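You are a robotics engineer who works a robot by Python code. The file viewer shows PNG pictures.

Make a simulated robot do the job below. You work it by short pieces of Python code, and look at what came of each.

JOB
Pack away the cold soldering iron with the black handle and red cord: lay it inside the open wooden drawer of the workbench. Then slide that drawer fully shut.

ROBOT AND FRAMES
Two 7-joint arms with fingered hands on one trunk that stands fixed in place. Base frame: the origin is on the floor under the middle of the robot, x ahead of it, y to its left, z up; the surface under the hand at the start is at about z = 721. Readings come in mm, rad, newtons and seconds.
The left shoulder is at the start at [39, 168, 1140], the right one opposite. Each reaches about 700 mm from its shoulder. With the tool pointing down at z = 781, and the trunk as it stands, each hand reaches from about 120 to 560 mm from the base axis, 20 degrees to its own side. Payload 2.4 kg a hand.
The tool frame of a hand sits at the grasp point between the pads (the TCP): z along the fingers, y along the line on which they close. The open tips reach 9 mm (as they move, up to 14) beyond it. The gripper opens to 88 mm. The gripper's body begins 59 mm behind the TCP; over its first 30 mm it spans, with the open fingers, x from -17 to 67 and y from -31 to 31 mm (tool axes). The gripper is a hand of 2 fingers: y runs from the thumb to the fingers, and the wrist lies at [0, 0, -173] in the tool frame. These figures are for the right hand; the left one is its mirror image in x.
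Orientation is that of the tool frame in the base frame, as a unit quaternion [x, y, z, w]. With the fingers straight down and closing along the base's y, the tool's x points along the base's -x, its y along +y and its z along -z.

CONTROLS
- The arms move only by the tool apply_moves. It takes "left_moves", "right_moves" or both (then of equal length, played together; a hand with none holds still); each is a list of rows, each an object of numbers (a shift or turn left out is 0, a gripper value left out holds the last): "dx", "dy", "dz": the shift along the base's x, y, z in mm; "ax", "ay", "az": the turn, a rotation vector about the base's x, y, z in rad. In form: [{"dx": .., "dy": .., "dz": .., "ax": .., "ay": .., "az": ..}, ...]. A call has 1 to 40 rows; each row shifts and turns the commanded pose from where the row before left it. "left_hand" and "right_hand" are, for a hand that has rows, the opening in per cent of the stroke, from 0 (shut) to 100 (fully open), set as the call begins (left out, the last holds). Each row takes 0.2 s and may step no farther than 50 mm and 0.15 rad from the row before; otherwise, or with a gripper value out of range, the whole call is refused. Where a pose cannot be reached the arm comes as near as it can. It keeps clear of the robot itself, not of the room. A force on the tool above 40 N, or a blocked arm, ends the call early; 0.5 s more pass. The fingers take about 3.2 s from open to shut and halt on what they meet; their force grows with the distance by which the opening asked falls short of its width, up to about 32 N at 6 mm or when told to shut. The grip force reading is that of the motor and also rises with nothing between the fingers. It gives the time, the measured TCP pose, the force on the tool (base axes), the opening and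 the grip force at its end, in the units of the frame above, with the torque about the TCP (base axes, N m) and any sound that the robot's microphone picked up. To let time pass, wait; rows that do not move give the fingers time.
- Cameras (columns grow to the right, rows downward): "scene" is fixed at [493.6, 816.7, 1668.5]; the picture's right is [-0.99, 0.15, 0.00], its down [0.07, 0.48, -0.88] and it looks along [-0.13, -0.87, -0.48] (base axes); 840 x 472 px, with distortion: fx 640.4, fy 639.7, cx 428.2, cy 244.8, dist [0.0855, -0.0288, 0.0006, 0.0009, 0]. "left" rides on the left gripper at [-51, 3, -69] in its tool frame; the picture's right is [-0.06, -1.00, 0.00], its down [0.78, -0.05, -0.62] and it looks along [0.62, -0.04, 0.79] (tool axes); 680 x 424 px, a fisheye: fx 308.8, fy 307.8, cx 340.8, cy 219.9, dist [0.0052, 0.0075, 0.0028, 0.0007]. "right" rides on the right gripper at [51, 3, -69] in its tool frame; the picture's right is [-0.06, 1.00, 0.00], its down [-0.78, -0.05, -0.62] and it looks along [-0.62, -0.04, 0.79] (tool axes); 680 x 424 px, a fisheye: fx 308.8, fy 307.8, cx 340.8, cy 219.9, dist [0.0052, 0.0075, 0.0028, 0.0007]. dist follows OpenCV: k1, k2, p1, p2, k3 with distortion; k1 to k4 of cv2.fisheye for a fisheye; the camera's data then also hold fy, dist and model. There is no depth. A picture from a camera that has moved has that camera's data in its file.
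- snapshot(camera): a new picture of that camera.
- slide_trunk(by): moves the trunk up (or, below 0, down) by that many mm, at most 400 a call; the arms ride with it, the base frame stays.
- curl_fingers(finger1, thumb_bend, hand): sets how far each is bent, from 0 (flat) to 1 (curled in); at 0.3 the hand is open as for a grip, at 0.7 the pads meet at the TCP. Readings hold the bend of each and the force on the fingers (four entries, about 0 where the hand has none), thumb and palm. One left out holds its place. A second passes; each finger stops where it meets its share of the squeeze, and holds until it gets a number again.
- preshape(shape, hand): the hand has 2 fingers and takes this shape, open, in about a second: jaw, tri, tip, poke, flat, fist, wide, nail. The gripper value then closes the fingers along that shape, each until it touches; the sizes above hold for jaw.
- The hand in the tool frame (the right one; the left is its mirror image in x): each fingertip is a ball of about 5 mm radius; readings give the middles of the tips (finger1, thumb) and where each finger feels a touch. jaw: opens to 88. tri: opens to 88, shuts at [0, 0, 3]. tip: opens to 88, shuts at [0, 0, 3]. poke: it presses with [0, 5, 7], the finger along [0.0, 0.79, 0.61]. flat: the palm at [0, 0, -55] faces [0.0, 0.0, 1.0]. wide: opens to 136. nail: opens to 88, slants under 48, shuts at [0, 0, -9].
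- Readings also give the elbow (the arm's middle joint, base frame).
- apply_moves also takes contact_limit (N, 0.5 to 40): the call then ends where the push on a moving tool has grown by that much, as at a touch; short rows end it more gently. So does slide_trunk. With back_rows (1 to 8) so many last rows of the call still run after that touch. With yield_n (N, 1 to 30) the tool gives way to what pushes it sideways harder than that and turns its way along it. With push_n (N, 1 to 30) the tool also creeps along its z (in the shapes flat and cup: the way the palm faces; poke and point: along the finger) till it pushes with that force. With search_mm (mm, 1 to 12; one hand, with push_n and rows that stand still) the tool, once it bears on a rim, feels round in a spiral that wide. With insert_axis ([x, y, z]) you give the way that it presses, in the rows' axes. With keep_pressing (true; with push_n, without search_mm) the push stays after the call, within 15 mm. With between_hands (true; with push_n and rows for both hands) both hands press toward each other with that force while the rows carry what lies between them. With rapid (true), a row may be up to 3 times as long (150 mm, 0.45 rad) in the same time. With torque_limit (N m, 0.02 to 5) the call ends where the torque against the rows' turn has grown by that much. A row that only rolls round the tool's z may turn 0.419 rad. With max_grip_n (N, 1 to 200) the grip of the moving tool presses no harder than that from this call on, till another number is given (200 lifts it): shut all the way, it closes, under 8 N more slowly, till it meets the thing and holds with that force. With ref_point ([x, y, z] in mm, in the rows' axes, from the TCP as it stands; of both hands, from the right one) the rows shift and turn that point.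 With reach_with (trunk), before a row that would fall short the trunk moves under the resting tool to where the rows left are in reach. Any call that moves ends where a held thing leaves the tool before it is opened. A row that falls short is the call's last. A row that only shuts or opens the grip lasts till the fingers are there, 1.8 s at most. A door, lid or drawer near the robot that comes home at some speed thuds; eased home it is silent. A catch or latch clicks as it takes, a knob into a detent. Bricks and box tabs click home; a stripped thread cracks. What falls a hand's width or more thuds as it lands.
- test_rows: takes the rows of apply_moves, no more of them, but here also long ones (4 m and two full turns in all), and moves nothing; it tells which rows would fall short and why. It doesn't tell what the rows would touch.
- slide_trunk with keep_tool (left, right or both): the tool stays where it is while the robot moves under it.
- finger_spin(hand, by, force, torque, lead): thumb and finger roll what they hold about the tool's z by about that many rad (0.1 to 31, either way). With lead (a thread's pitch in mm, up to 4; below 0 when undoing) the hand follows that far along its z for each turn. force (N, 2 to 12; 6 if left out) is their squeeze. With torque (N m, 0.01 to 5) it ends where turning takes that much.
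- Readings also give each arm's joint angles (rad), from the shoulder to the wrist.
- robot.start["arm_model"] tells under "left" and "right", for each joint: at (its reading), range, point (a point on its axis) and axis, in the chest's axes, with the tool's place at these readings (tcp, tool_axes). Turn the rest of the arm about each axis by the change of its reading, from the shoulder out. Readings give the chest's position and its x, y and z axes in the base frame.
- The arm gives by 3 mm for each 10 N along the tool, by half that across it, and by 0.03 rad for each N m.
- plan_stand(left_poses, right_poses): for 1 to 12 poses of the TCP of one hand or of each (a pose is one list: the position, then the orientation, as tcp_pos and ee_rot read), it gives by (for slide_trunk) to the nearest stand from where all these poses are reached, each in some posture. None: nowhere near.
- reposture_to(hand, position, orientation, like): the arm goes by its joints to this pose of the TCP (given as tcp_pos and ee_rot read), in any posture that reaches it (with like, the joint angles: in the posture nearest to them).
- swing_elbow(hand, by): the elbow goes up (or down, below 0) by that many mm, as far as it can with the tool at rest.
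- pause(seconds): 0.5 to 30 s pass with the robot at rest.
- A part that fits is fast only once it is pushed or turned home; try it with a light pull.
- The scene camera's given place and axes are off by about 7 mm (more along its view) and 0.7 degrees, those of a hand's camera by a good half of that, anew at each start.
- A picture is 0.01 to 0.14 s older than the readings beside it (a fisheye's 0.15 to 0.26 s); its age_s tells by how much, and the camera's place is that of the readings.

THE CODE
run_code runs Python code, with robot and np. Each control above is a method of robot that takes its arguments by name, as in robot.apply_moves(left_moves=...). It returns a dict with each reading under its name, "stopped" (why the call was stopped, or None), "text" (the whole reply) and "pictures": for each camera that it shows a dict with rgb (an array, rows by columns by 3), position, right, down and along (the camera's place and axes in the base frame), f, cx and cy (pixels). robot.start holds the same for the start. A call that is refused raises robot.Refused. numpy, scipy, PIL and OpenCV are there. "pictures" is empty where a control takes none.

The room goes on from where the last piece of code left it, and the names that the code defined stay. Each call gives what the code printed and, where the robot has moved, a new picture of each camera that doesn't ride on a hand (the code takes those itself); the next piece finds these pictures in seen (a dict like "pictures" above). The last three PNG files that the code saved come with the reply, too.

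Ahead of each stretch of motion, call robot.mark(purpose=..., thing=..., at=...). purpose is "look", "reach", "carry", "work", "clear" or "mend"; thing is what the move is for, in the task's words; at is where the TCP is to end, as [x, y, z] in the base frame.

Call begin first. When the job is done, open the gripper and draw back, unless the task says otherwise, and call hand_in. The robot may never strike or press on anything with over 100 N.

Request:
begin()

```text
The code runs in /workdir/runs/start0.
time_s: 0.0
left_tcp_pos: [357.5, -30.7, 1084.5]
left_ee_rot: [0.0, 1.0, 0.001, -0.001]
left_wrist_force: [-0.7, 0.1, 0.0]
left_torque: [0.0, 0.05, 0.0]
left_grip_width: 88.0
left_grip_force: 0.1
left_shape: jaw
left_bend: [0.3, 0.3]
left_finger forces: [0.0, 0.0, 0.1, 0.0, 0.0, 0.0]
left_fingertips: [[-0.3, 49.3, 3.3], [-0.2, -49.8, 2.9]]
left_joint angles: [1.714, 0.213, -1.216, 1.676, -1.464, 1.929, -0.079]
left_elbow: [308.2, 199.6, 1170.2]
right_tcp_pos: [260.9, -277.0, 1186.8]
right_ee_rot: [0.0, 1.0, -0.001, -0.001]
right_wrist_force: [0.7, -0.2, 0.1]
right_torque: [0.0, 0.0, -0.02]
right_grip_width: 87.9
right_grip_force: 0.1
right_shape: jaw
right_bend: [0.3, 0.3]
right_finger forces: [0.1, 0.0, 0.0, 0.1, 0.0, 0.0]
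right_fingertips: [[0.2, 49.1, 3.5], [0.3, -49.0, 3.4]]
right_joint angles: [2.887, 1.241, -2.096, 1.998, -0.944, 2.014, 2.368]
right_elbow: [89.7, -415.3, 1238.7]
trunk travel left (down, up): [-370.0, 480.0]
chest position: [23.2, -0.6, 1141.9]
chest axes: [[0.9968, 0.0003, -0.0796], [-0.0002, 1.0, 0.0014], [0.0796, -0.0014, 0.9968]]
at 0 s; pictures: scene
```

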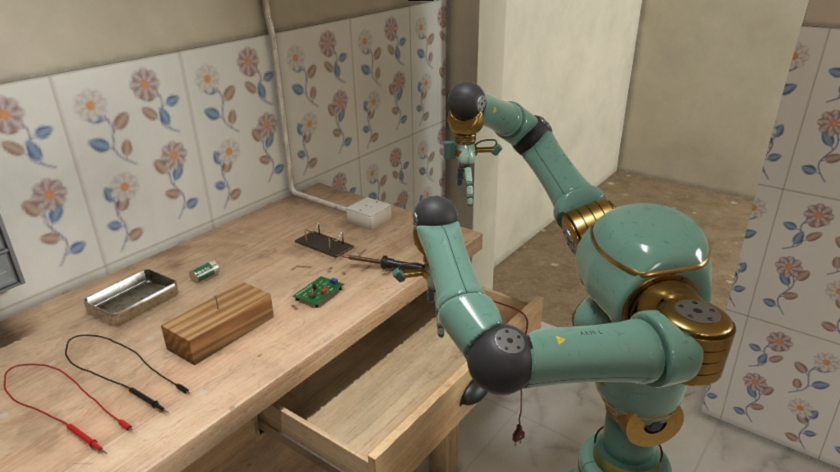

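```python
from PIL import Image
import cv2
print(robot.start.keys())
P={}
for c in ['scene','left','right']:
    r=robot.snapshot(camera=c)
    p=r['pictures'][c]; P[c]=p
    print(c,{k:v for k,v in p.items() if k!='rgb'})
    im=Image.fromarray(p['rgb']); im=im.resize((im.width*2,im.height*2),Image.LANCZOS); im.save(f'{c}0.png')
print(robot.start['arm_model'])
```

```text
dict_keys(['stopped', 'text', 'time_s', 'left_tcp_pos', 'left_ee_rot', 'left_wrist_force', 'left_torque', 'left_grip_width', 'left_grip_force', 'left_shape', 'left_bend', 'left_finger forces', 'left_fingertips', 'left_joint angles', 'left_elbow', 'right_tcp_pos', 'right_ee_rot', 'right_wrist_force', 'right_torque', 'right_grip_width', 'right_grip_force', 'right_shape', 'right_bend', 'right_finger forces', 'right_fingertips', 'right_joint angles', 'right_elbow', 'trunk travel left (down, up)', 'chest position', 'chest axes', 'pictures', 'arm_model'])
scene {'position': array([ 493.6,  816.7, 1668.5]), 'right': array([-0.9889,  0.1483,  0.    ]), 'down': array([ 0.0713,  0.4754, -0.8769]), 'along': array([-0.1301, -0.8672, -0.4807]), 'f': 640.4, 'cx': 428.2, 'cy': 244.8, 'fy': 639.7, 'dist': array([ 0.0855, -0.0288,  0.0006,  0.0009,  0.    ]), 'model': 'radial', 'age_s': 0.039}
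left {'position': array([ 408. ,  -27.3, 1152. ]), 'right': array([ 0.0625, -0.9981, -0.0012]), 'down': array([-0.7835, -0.0499,  0.6195]), 'along': array([-0.6183, -0.0378, -0.785 ]), 'f': 308.8, 'cx': 340.8, 'cy': 219.9, 'fy': 307.8, 'dist': array([0.0052, 0.0075, 0.0028, 0.0007]), 'model': 'fisheye', 'age_s': 0.191}
right {'position': array([ 210.7, -273.2, 1255.9]), 'right': array([0.062 , 0.9981, 0.0019]), 'down': array([ 0.785 , -0.0499,  0.6175]), 'along': array([ 0.6165, -0.0367, -0.7866]), 'f': 308.8, 'cx': 340.8, 'cy': 219.9, 'fy': 307.8, 'dist': array([0.0052, 0.0075, 0.0028, 0.0007]), 'model': 'fisheye', 'age_s': 0.243}
{'left': {'at': [1.71304, 0.2131, -1.21562, 1.67482, -1.46468, 1.92929, -0.07819], 'range': [[-1.15192, 2.96706], [-0.40143, 2.56563], [-2.56563, 2.56563], [0.03491, 2.51327], [-2.86234, 2.86234], [-2.00713, 2.00713], [-3.00197, 3.00197]], 'point': [[16.5, 105.3, 0.0], [16.5, 169.4, 0.0], [94.9, 186.6, 11.4], [282.0, 201.5, 48.4], [312.3, 130.1, 81.9], [319.9, -28.2, 142.6], [324.4, -28.3, 87.7]], 'axis': [[-0.0001, -1.0, 0.0014], [-0.1449, 0.0014, 0.9894], [-0.9671, -0.2115, -0.1413], [0.2086, -0.3411, -0.9166], [-0.0444, 0.9329, -0.3573], [0.9936, 0.0784, 0.0813], [-0.0817, 0.0017, 0.9967]], 'slides': [False, False, False, False, False, False, False], 'tcp': [334.0, -28.5, -29.9], 'tool_axes': [[-0.9967, -0.0003, -0.0817], [-0.0001, 1.0, -0.0017], [0.0817, -0.0017, -0.9967]]}, 'right': {'at': [2.88625, 1.2418, -2.09544, 1.99823, -0.94405, 2.01376, 2.36771], 'range': [[-1.15192, 2.96706], [-0.40143, 2.56563], [-2.56563, 2.56563], [0.03491, 2.51327], [-2.86234, 2.86234], [-2.00713, 2.00713], [-3.00197, 3.00197]], 'point': [[16.4, -102.1, 0.3], [16.4, -166.2, 0.4], [23.0, -242.9, 25.9], [57.1, -414.3, 103.7], [114.5, -383.0, 157.3], [215.3, -273.1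, 238.3], [219.8, -273.3, 183.5]], 'axis': [[-0.0001, -1.0, 0.0014], [0.9683, -0.0005, -0.2496], [0.0806, -0.9459, 0.3142], [-0.7197, 0.1629, 0.6749], [0.5941, 0.6474, 0.4773], [-0.713, 0.6986, -0.06], [0.0816, -0.0022, -0.9967]], 'slides': [False, False, False, False, False, False, False], 'tcp': [229.4, -273.5, 65.8], 'tool_axes': [[-0.9967, -0.0006, -0.0816], [-0.0004, 1.0, -0.0022], [0.0816, -0.0022, -0.9967]]}}
at 0 s; pictures: scene0.png, left0.png, right0.png
```

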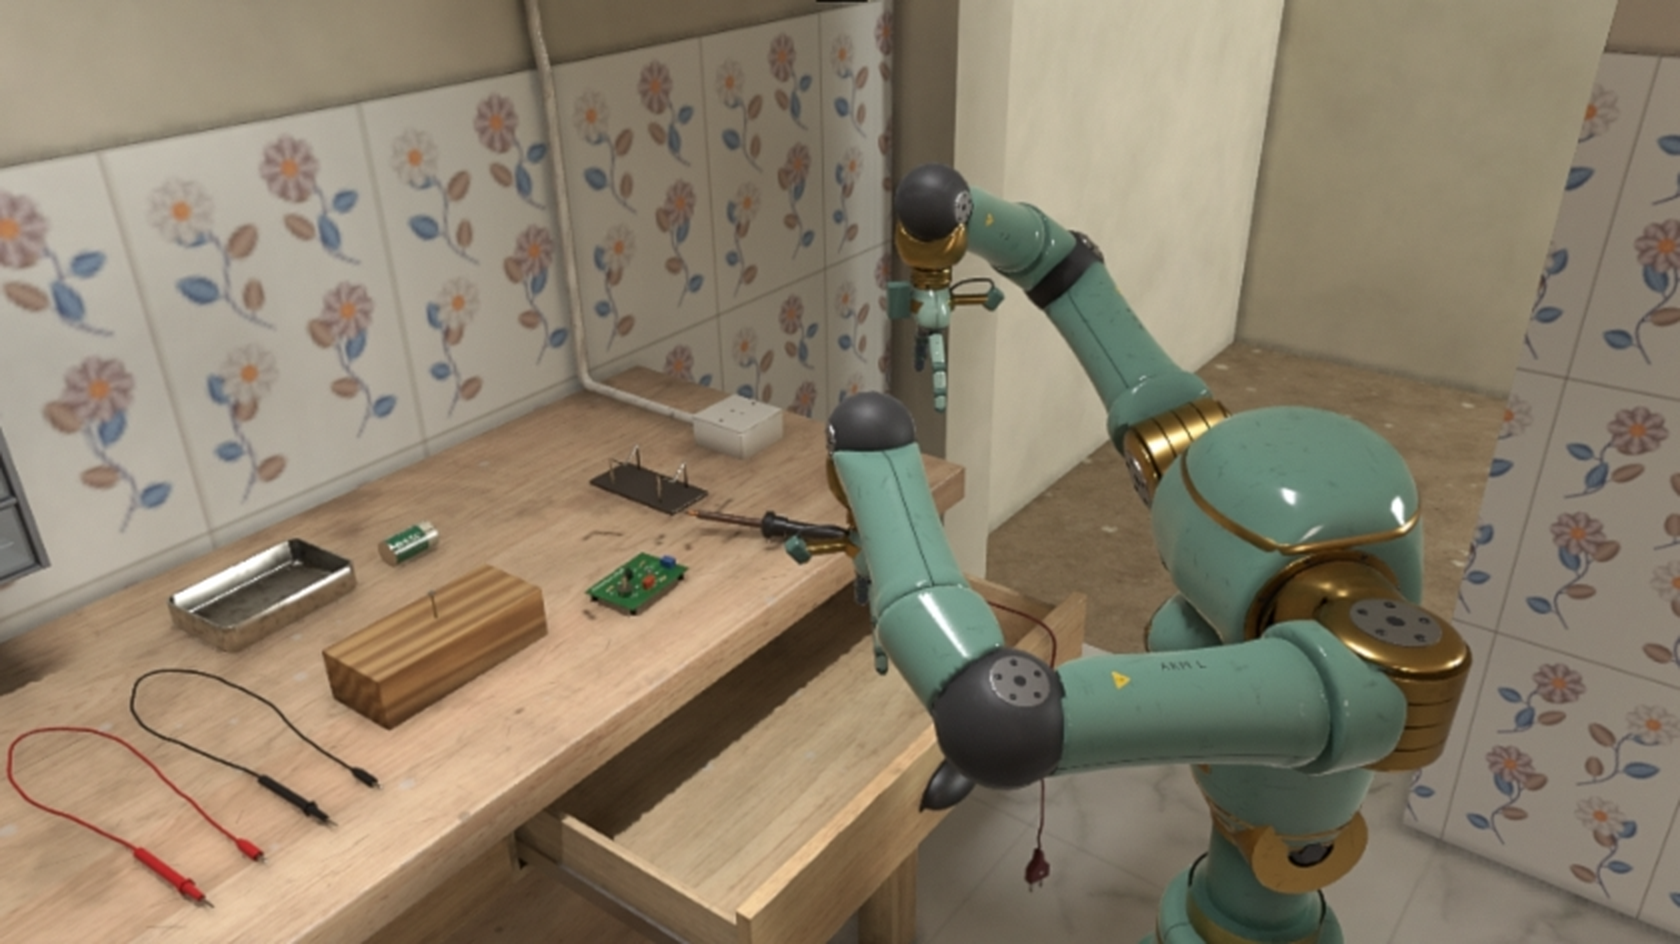

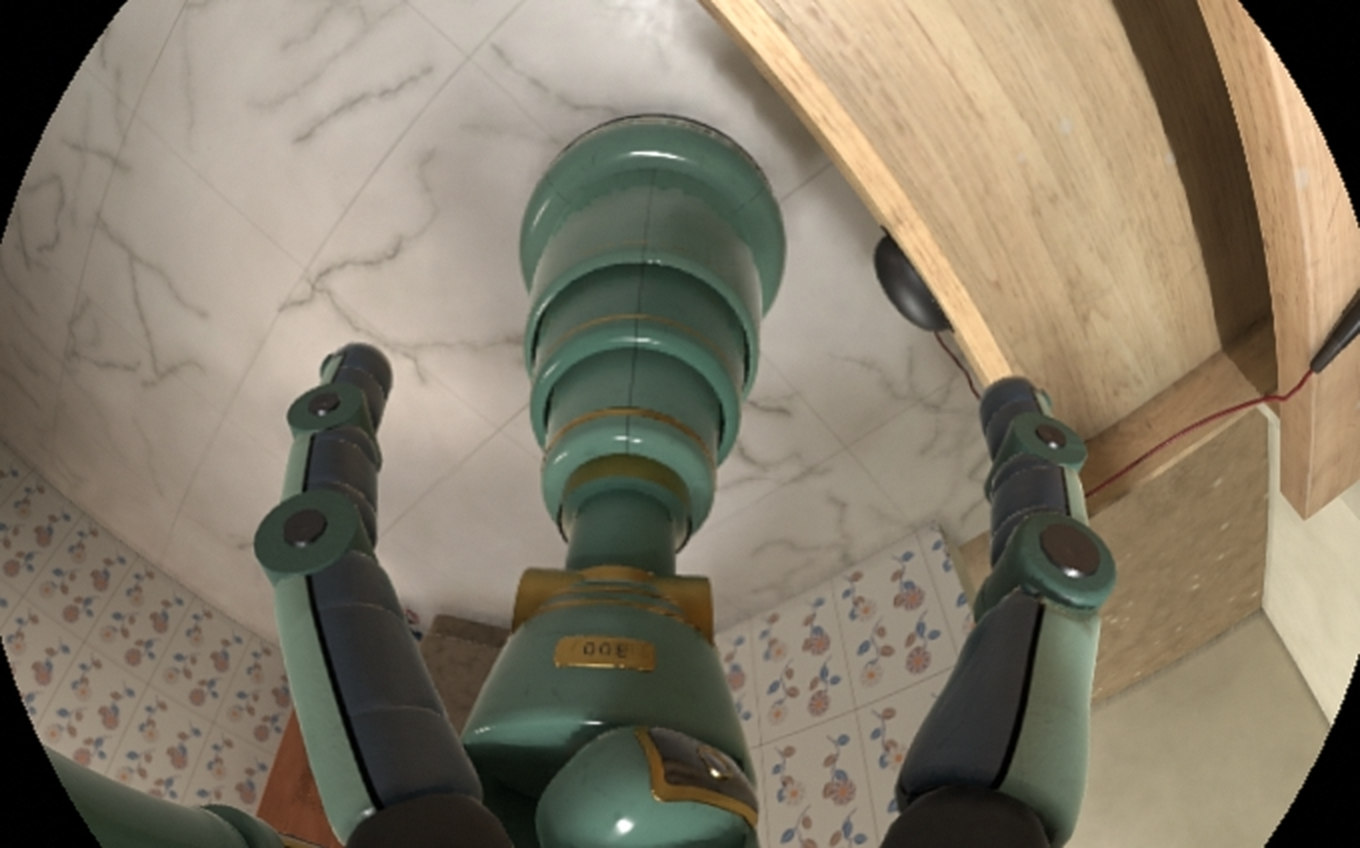

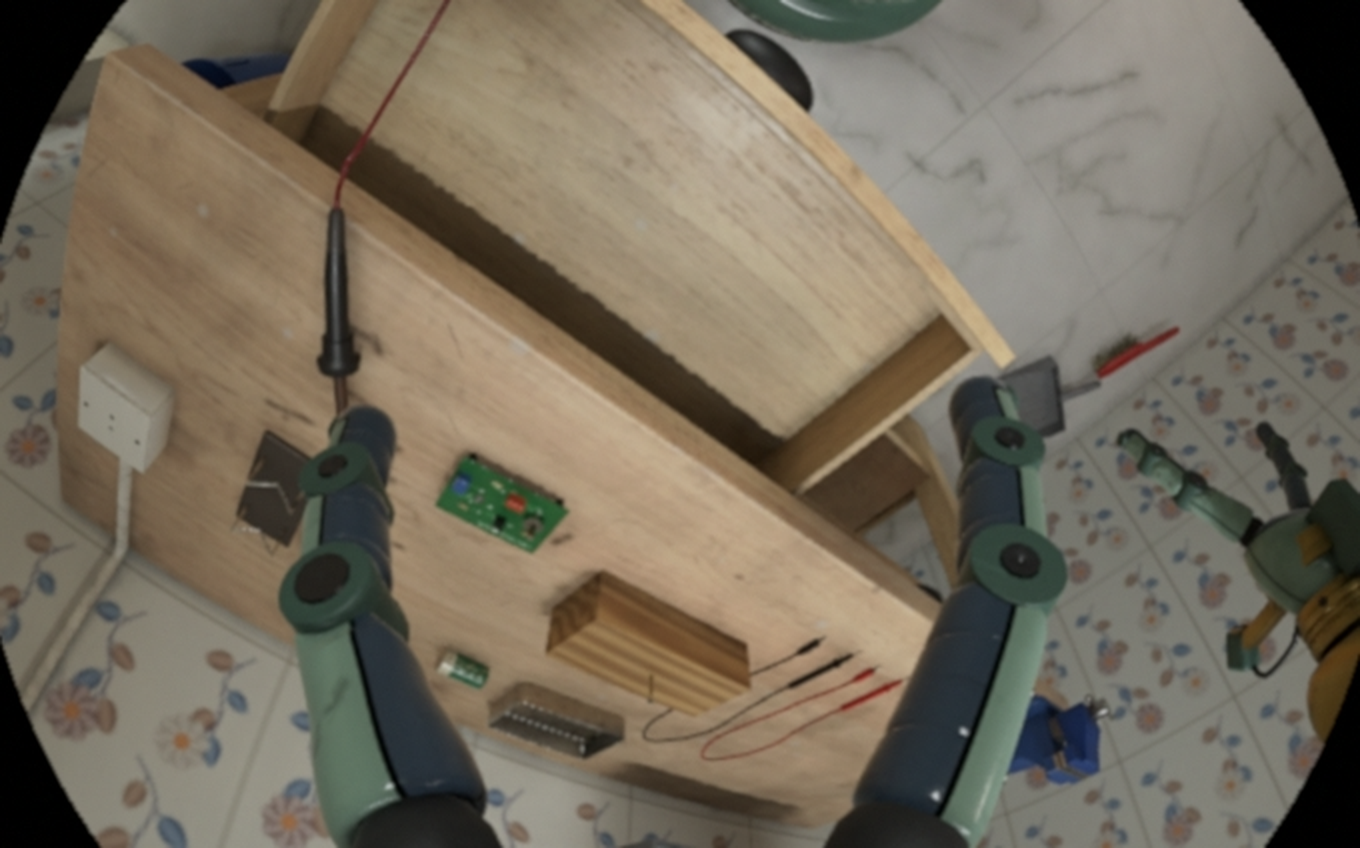

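```python
def ray(p,u,v):
    K=np.array([[p['f'],0,p['cx']],[0,p['fy'],p['cy']],[0,0,1.]])
    pt=np.array([[[u,v]]],float)
    if p['model']=='fisheye':
        xd=(u-p['cx'])/p['f']; yd=(v-p['cy'])/p['fy']; td=np.hypot(xd,yd); t=td; k=p['dist']
        for _ in range(20):
            f=t*(1+k[0]*t**2+k[1]*t**4+k[2]*t**6+k[3]*t**8)-td
            t-=f/(1+3*k[0]*t**2+5*k[1]*t**4+7*k[2]*t**6+9*k[3]*t**8)
        s=np.sin(t)/max(td,1e-9); c=np.array([xd*s,yd*s,np.cos(t)])
    else:
        x,y=cv2.undistortPoints(pt,K,np.array(p['dist']))[0,0]; c=np.array([x,y,1.])
    d=c[0]*np.array(p['right'])+c[1]*np.array(p['down'])+c[2]*np.array(p['along'])
    return np.array(p['position'],float),d/np.linalg.norm(d)
def proj(p,X):
    d=np.array(X,float)-p['position']; c=np.array([d@p['right'],d@p['down'],d@p['along']])
    if p['model']=='fisheye':
        r=np.hypot(c[0],c[1]); t=np.arctan2(r,c[2]); k=p['dist']; td=t*(1+k[0]*t**2+k[1]*t**4+k[2]*t**6+k[3]*t**8)
        return np.array([p['cx']+p['f']*td*c[0]/r,p['cy']+p['fy']*td*c[1]/r])
    K=np.array([[p['f'],0,p['cx']],[0,p['fy'],p['cy']],[0,0,1.]])
    return cv2.projectPoints(c[None],np.zeros(3),np.zeros(3),K,np.array(p['dist']))[0][0,0]
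def onz(p,u,v,z):
    o,d=ray(p,u,v); return o+d*(z-o[2])/d[2]
def tri(*obs):
    A=np.zeros((3,3));b=np.zeros(3);R=[ray(*o) for o in obs]
    for o,d in R:
        M=np.eye(3)-np.outer(d,d);A+=M;b+=M@o
    X=np.linalg.solve(A,b)
    return X.round(1),[round(float(np.linalg.norm(np.cross(X-o,d))),1) for o,d in R]
from PIL import ImageDraw
def crop(p,box,s,name,grid=20,pts=None):
    im=Image.fromarray(p['rgb']).crop(box); im=im.resize((im.width*s,im.height*s),Image.BICUBIC)
    D=ImageDraw.Draw(im)
    if grid:
        for x in range((box[0]//grid+1)*grid,box[2],grid):
            X=(x-box[0]+.5)*s; D.line([X,0,X,8],fill='cyan'); D.text((X+2,8),str(x),fill='cyan')
            for y in range((box[1]//grid+1)*grid,box[3],grid):
                Y=(y-box[1]+.5)*s; D.ellipse([X-1,Y-1,X+1,Y+1],fill='cyan')
        for y in range((box[1]//grid+1)*grid,box[3],grid):
            Y=(y-box[1]+.5)*s; D.line([0,Y,8,Y],fill='cyan'); D.text((10,Y-5),str(y),fill='cyan')
    if pts is not None:
        for X in pts:
            u,v=proj(p,X); a=(u-box[0]+.5)*s; b=(v-box[1]+.5)*s; D.ellipse([a-3,b-3,a+3,b+3],outline='magenta')
    im.save(name)
np.set_printoptions(precision=3,suppress=True)
crop(P['scene'],(330,200,570,472),5,'a.png')
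crop(P['right'],(30,0,310,230),5,'b.png')
crop(P['left'],(420,80,680,300),5,'c.png')
```

```text
at 0 s; pictures: a.png, b.png, c.png
```

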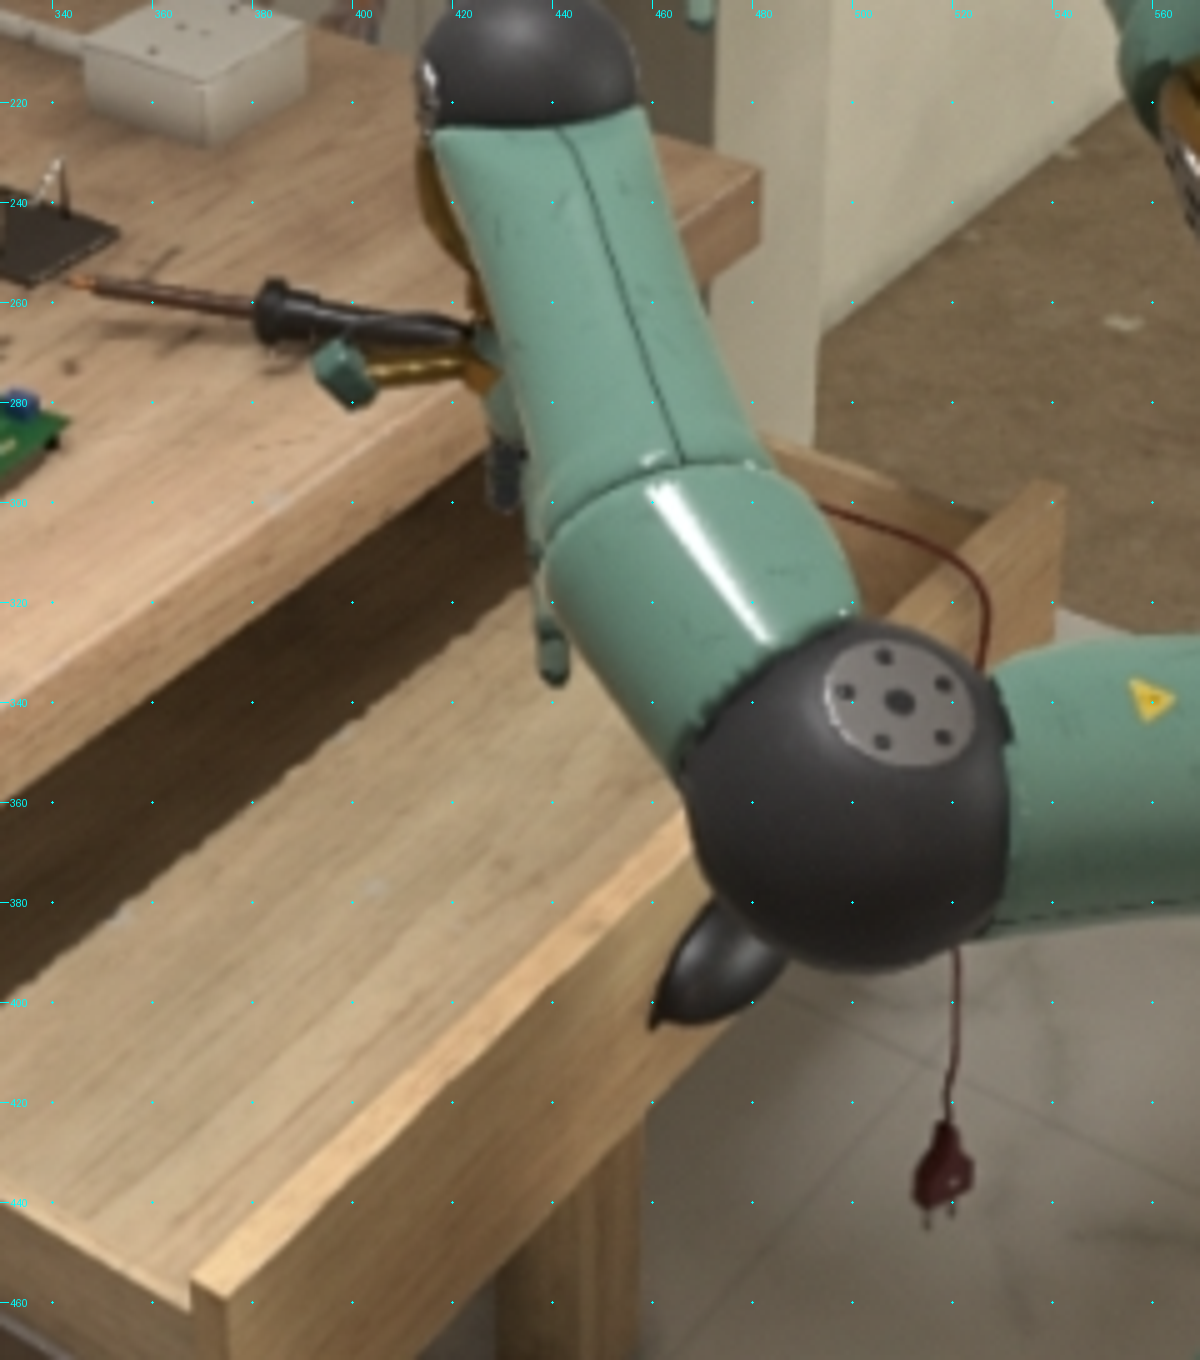

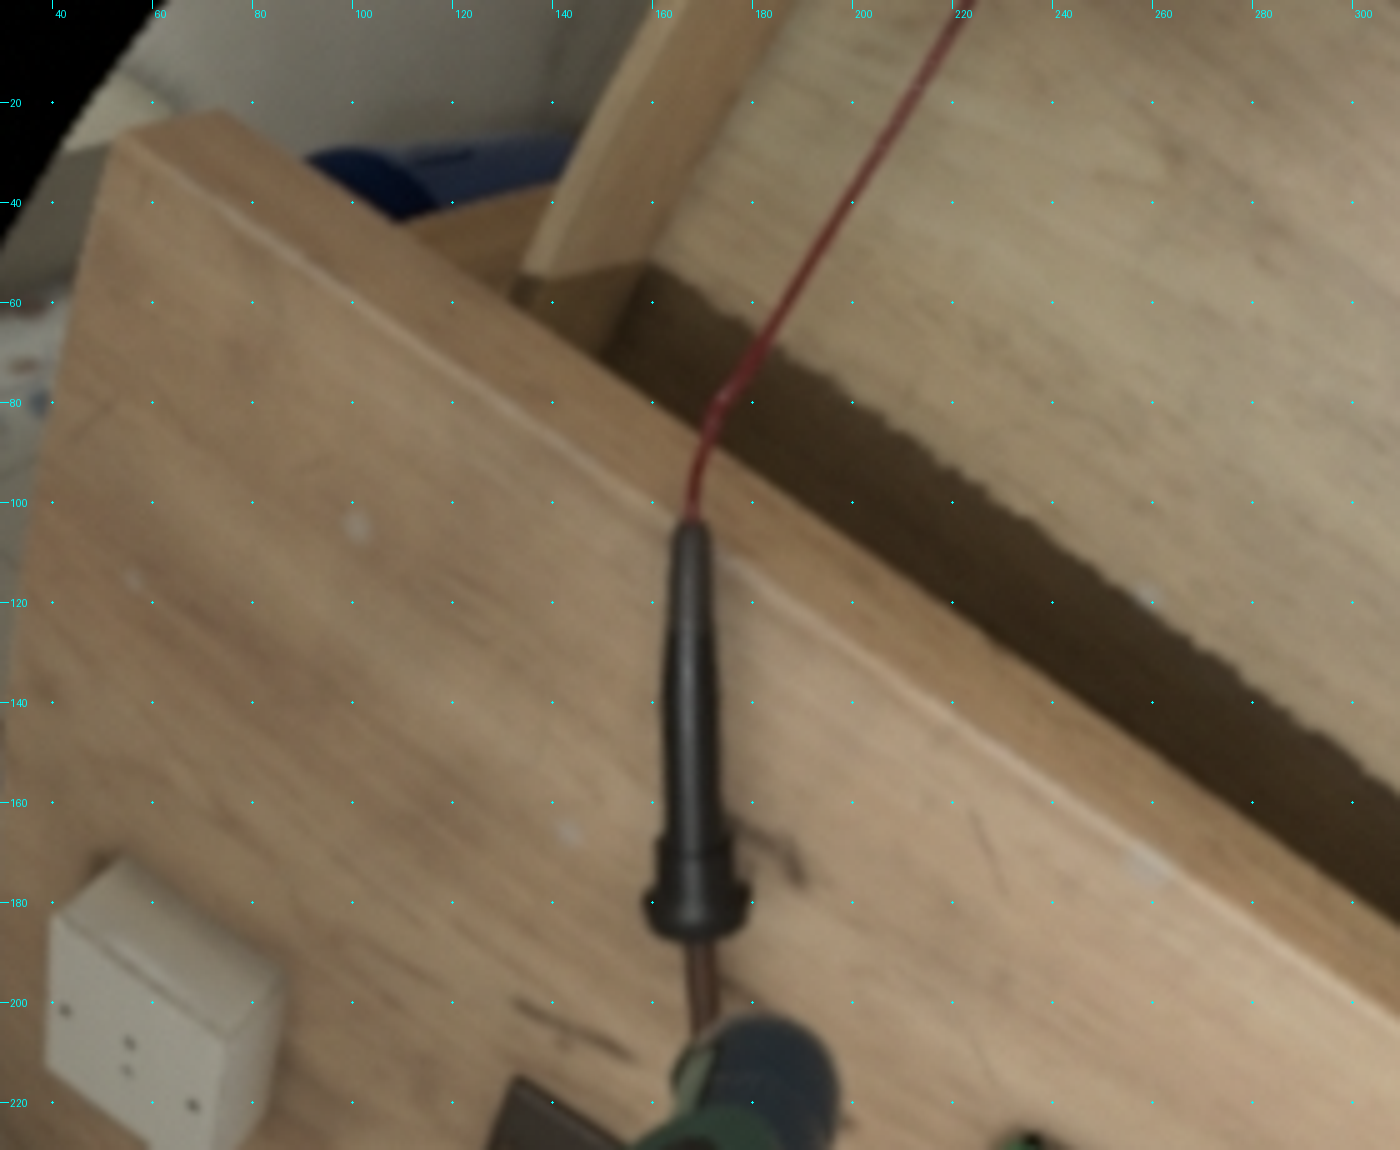

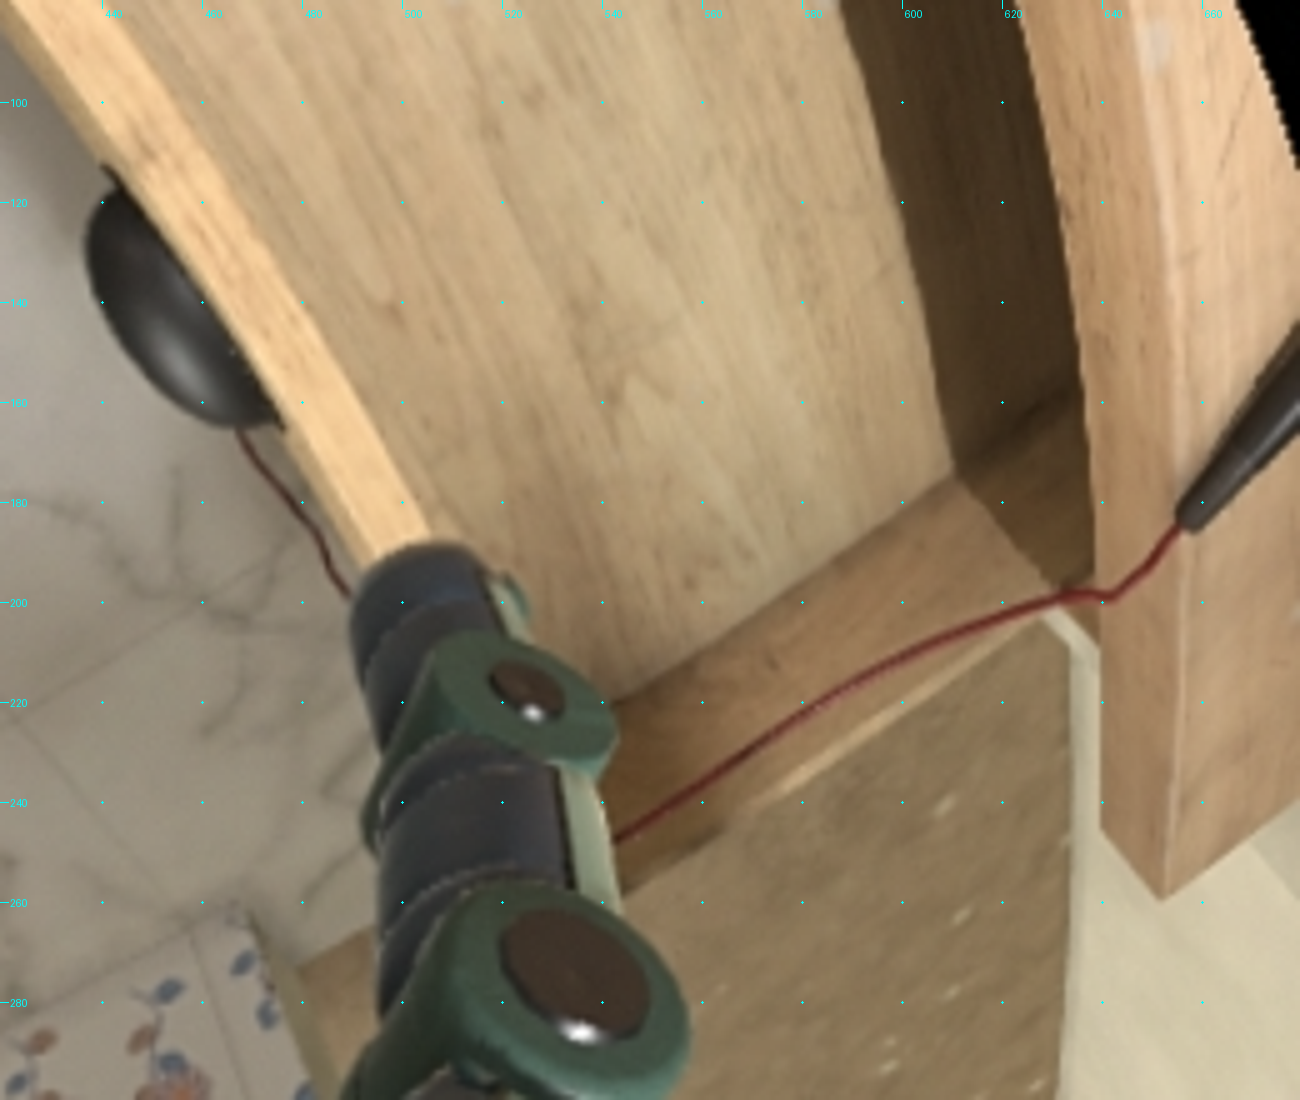

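```python
crop(P['scene'],(230,300,500,472),5,'a.png')
crop(P['right'],(290,0,560,280),5,'b.png')
crop(P['scene'],(270,200,440,320),8,'c.png',grid=10)
```

```text
at 0 s; pictures: a.png, b.png, c.png
```

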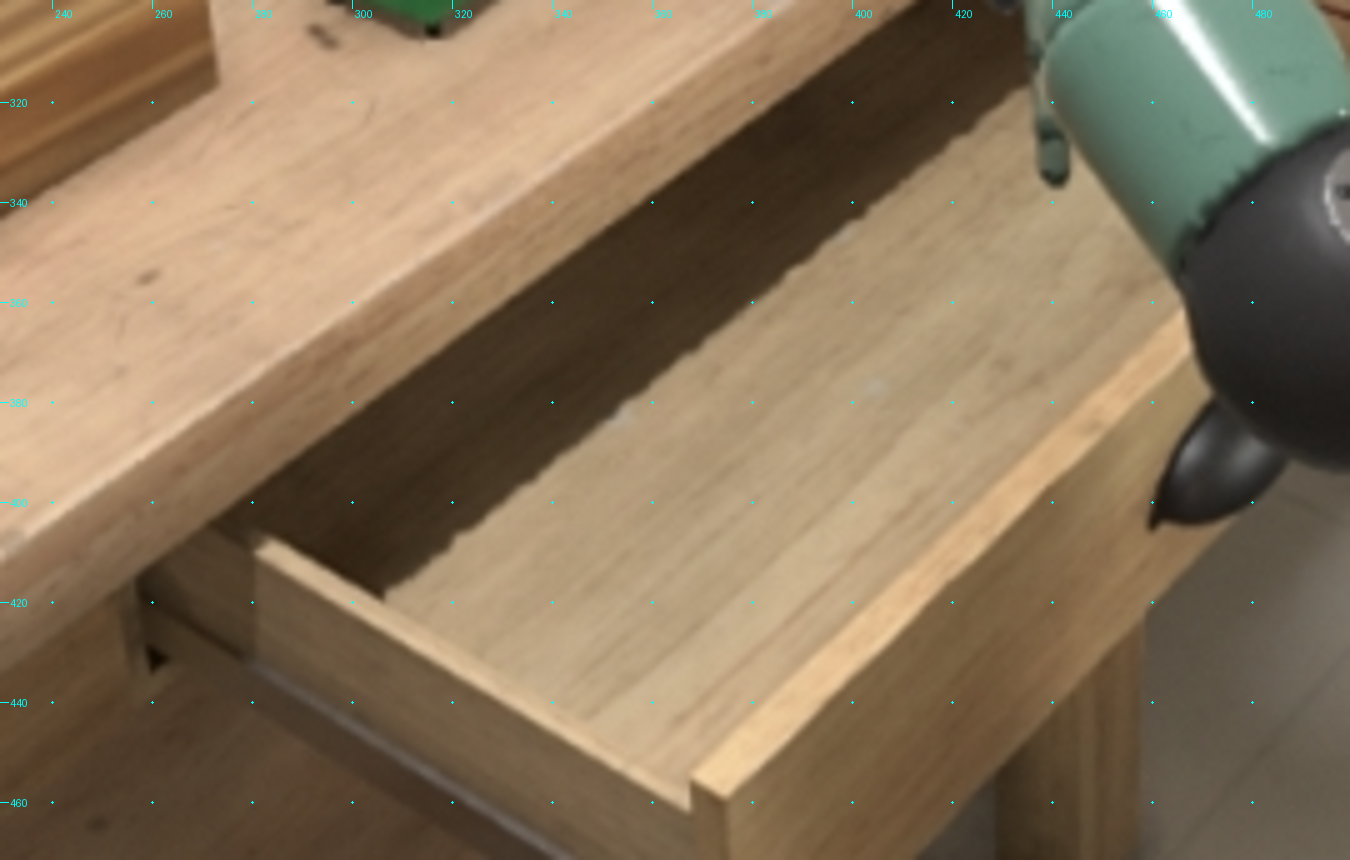

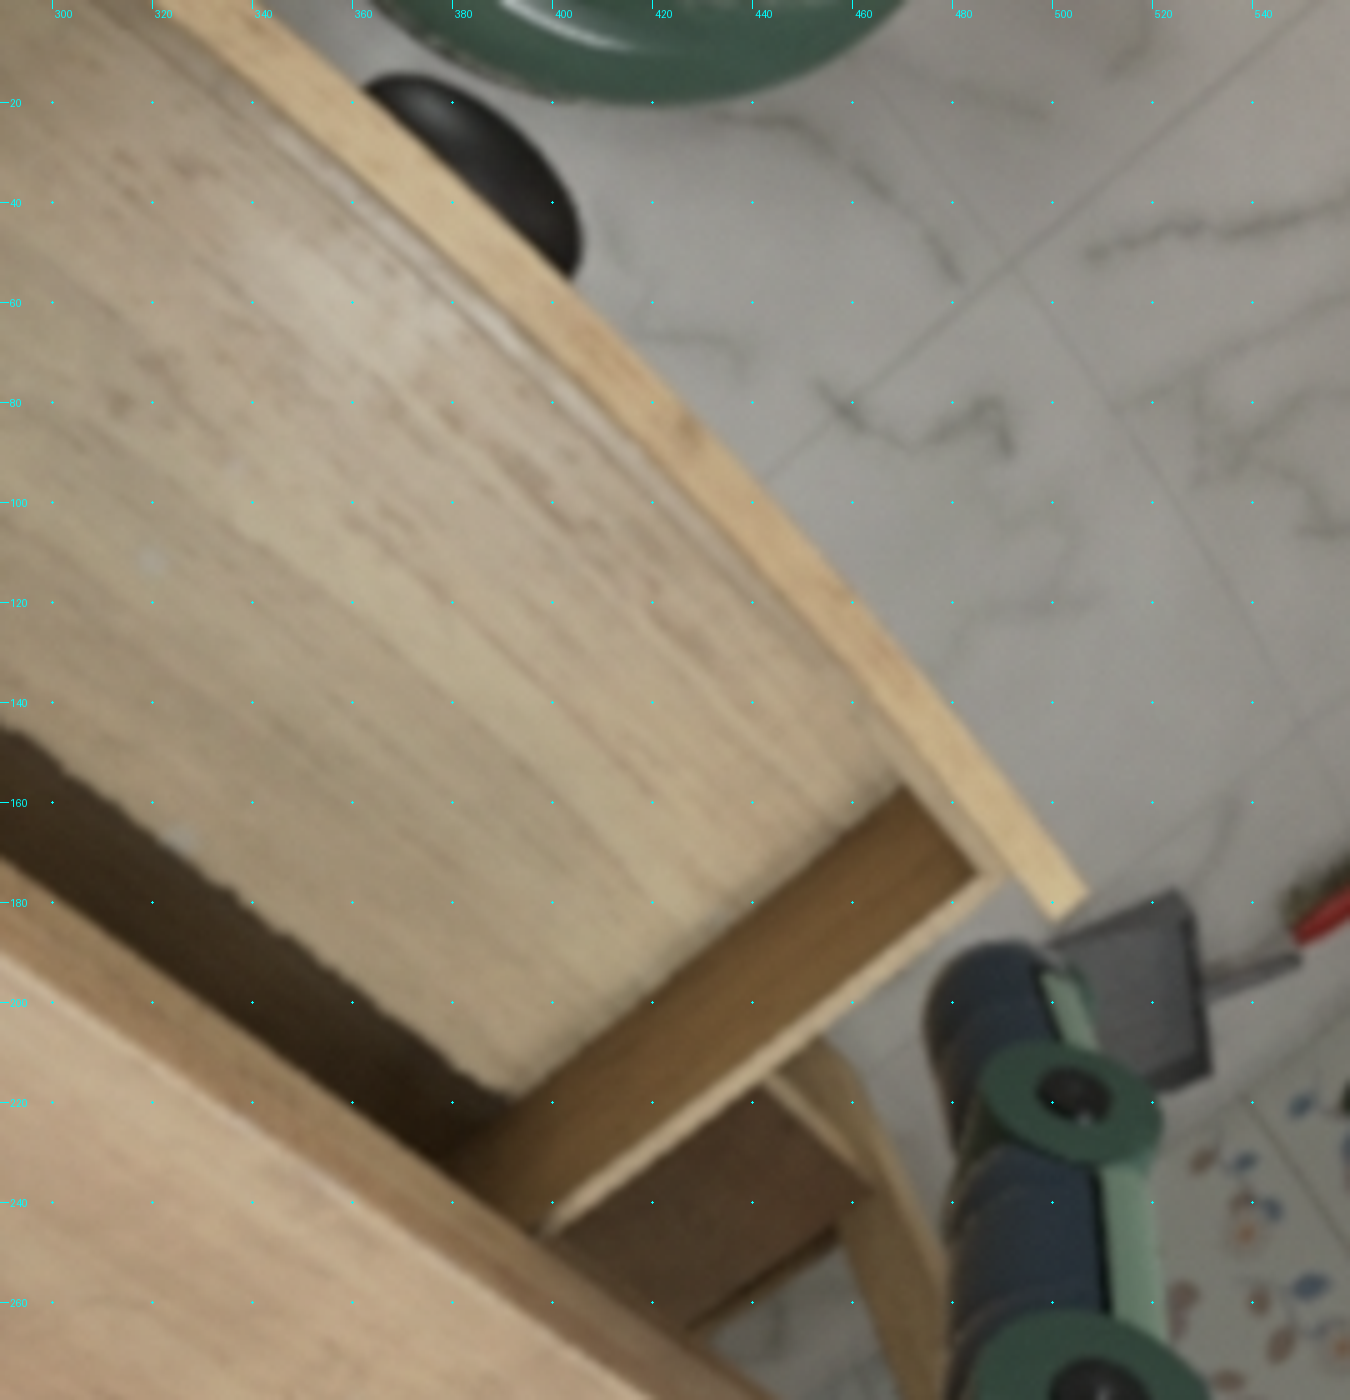

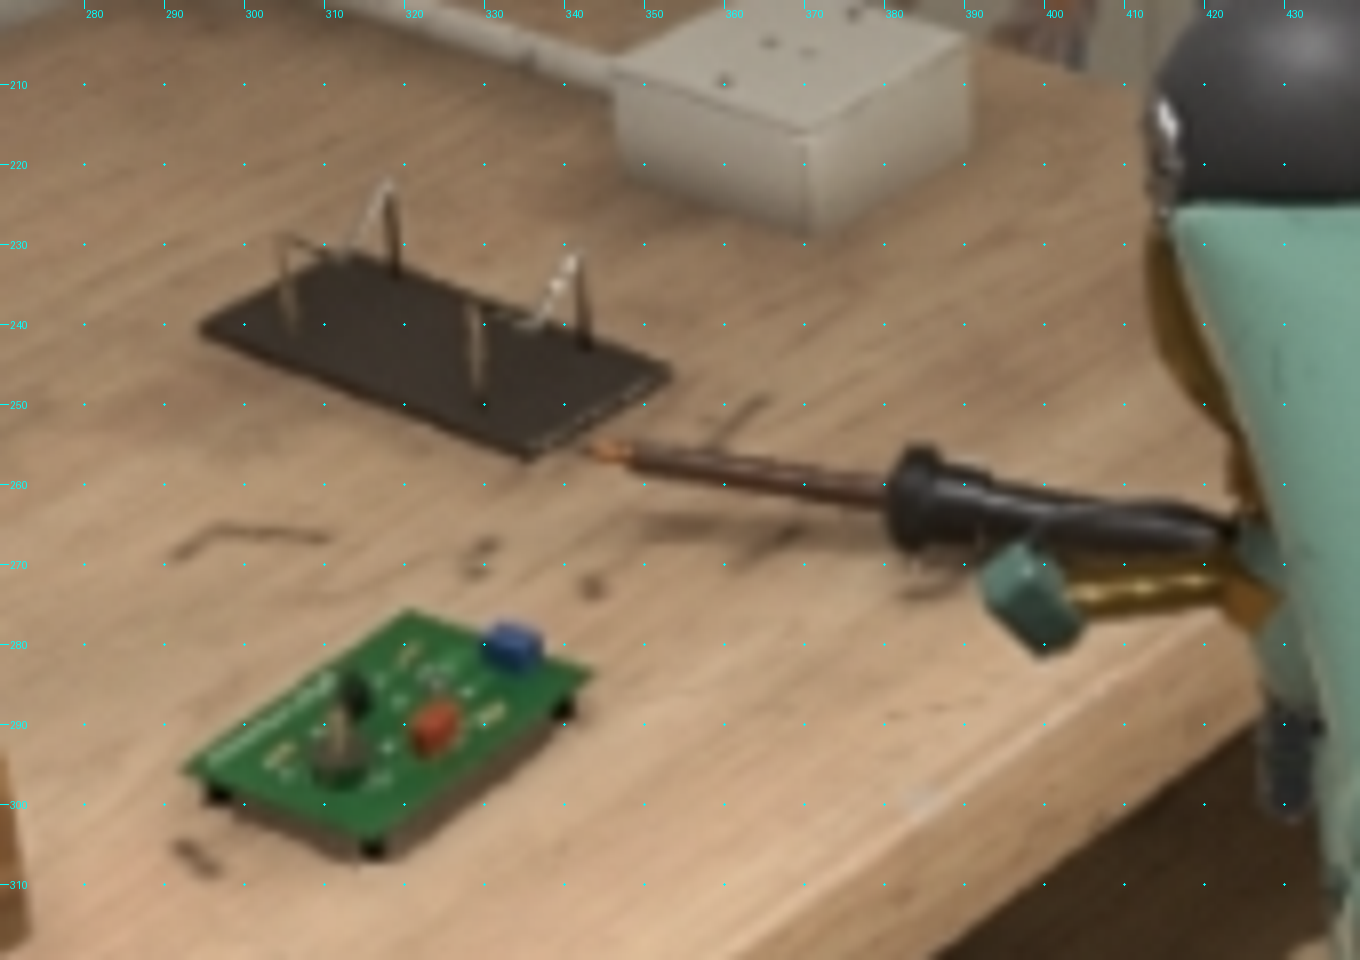

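```python
S,L,Rr=P['scene'],P['left'],P['right']
obs={
'bench corner top':[(S,481.5,234),(Rr,53,27),(L,652.5,259.5)],
'bench corner bot':[(S,481.5,248),(Rr,73.5,21.5),(L,640,245)],
'edge spot':[(S,385,300),(Rr,258,173),(L,651,89)],
'floor spot1':[(S,404.5,377),(Rr,320,112),(L,533,63)],
'floor spot2':[(S,354,383),(Rr,326,167)],
'floor spot3':[(S,398,347),(Rr,259.5,119),(L,585,79.5)],
'front TL outer':[(S,375,458.5),(Rr,507.5,178.5)],
'front TL inner':[(S,368,454.5),(Rr,501,184)],
'side L top at front':[(S,367.5,461),(Rr,490,175.5)],
'collar':[(S,383.7,262),(Rr,169,181)],
'handle end':[(Rr,168,104),(L,657,183.5)],
'cord kink':[(Rr,174,80),(L,642,199)],
'blue':[(S,333.5,280),(Rr,230.5,243)],
'red':[(S,324,290),(Rr,257.5,251.5)],
'mark':[(S,294,307),(Rr,281,269.5)],
'mark2':[(S,259,355),(Rr,369.5,288.5)],
'handle L':[(S,460,405),(L,440.5,113)],
'front TR outer':[(S,543,297.5),(L,479,273.5)],
}
for k,o in obs.items(): print(k,*tri(*o))
for h in ['left','right']:
    from scipy.spatial.transform import Rotation as Rot
    R=Rot.from_quat(robot.start[h+'_ee_rot']).as_matrix()
    for t in robot.start[h+'_fingertips']:
        print(h,proj(S,np.array(robot.start[h+'_tcp_pos'])+R@t), proj(P[h],np.array(robot.start[h+'_tcp_pos'])+R@t),proj(Rr,np.array(robot.start[h+'_tcp_pos'])+R@t))
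```

```text
bench corner top [ 120.4 -699.3  862.6] [11.1, 2.7, 8.6]
bench corner bot [ 118.3 -700.5  815.2] [8.8, 1.1, 7.8]
edge spot [ 415.5 -405.   867.1] [10.8, 4.2, 7.0]
floor spot1 [ 383.8 -321.8  704.2] [8.0, 3.7, 5.6]
floor spot2 [ 498.1 -317.4  703.8] [7.0, 7.0]
floor spot3 [ 386.2 -437.2  703.7] [9.4, 3.9, 7.0]
front TL outer [471.8  13.9 816.3] [6.8, 6.8]
front TL inner [483.2   2.9 816.3] [7.0, 7.0]
side L top at front [483.3  -8.4 788. ] [5.6, 5.6]
collar [ 404.4 -547.2  879.5] [7.1, 7.1]
handle end [ 293.4 -513.2  880. ] [2.5, 2.5]
cord kink [ 262.4 -494.1  880.4] [2.6, 2.6]
blue [ 527.7 -472.6  886.8] [8.6, 8.6]
red [ 549.3 -430.1  887.5] [7.7, 7.7]
mark [ 617.1 -405.4  865.9] [8.4, 8.4]
mark2 [ 679.4 -242.   867.8] [8.5, 8.5]
handle L [ 279.1 -181.2  726.9] [2.5, 2.5]
front TR outer [ 101.5 -249.9  905.2] [26.2, 26.2]
left [438.517 326.067] [179.293 197.653] [636.049 213.123]
left [429.002 291.429] [500.056 214.806] [570.259 217.719]
right [469.534 196.815] [497.9   194.196] [497.9   194.196]
right [459.363 176.108] [184.098 210.775] [184.098 210.775]
at 0 s; pictures: none, as the robot has not moved
```

```python
def multi(items,name,s=10,grid=10):
    ims=[]
    for p,box in items:
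        crop(p,box,s,'/tmp/_t.png',grid=grid); ims.append(Image.open('/tmp/_t.png').copy())
    W=sum(i.width for i in ims);H=max(i.height for i in ims)
    o=Image.new('RGB',(W,H));x=0
    for i in ims:o.paste(i,(x,0));x+=i.width
    o.save(name)
multi([(S,(415,280,460,345)),(S,(445,155,490,220)),(S,(495,390,540,455))],'a.png')
multi([(Rr,(150,185,215,250)),(Rr,(460,175,525,240))],'b.png')
multi([(L,(145,160,210,225)),(L,(475,175,540,240))],'c.png')
Image.open('a.png').save('a.png')
```

```text
at 0 s; pictures: _t.png, c.png, a.png
```

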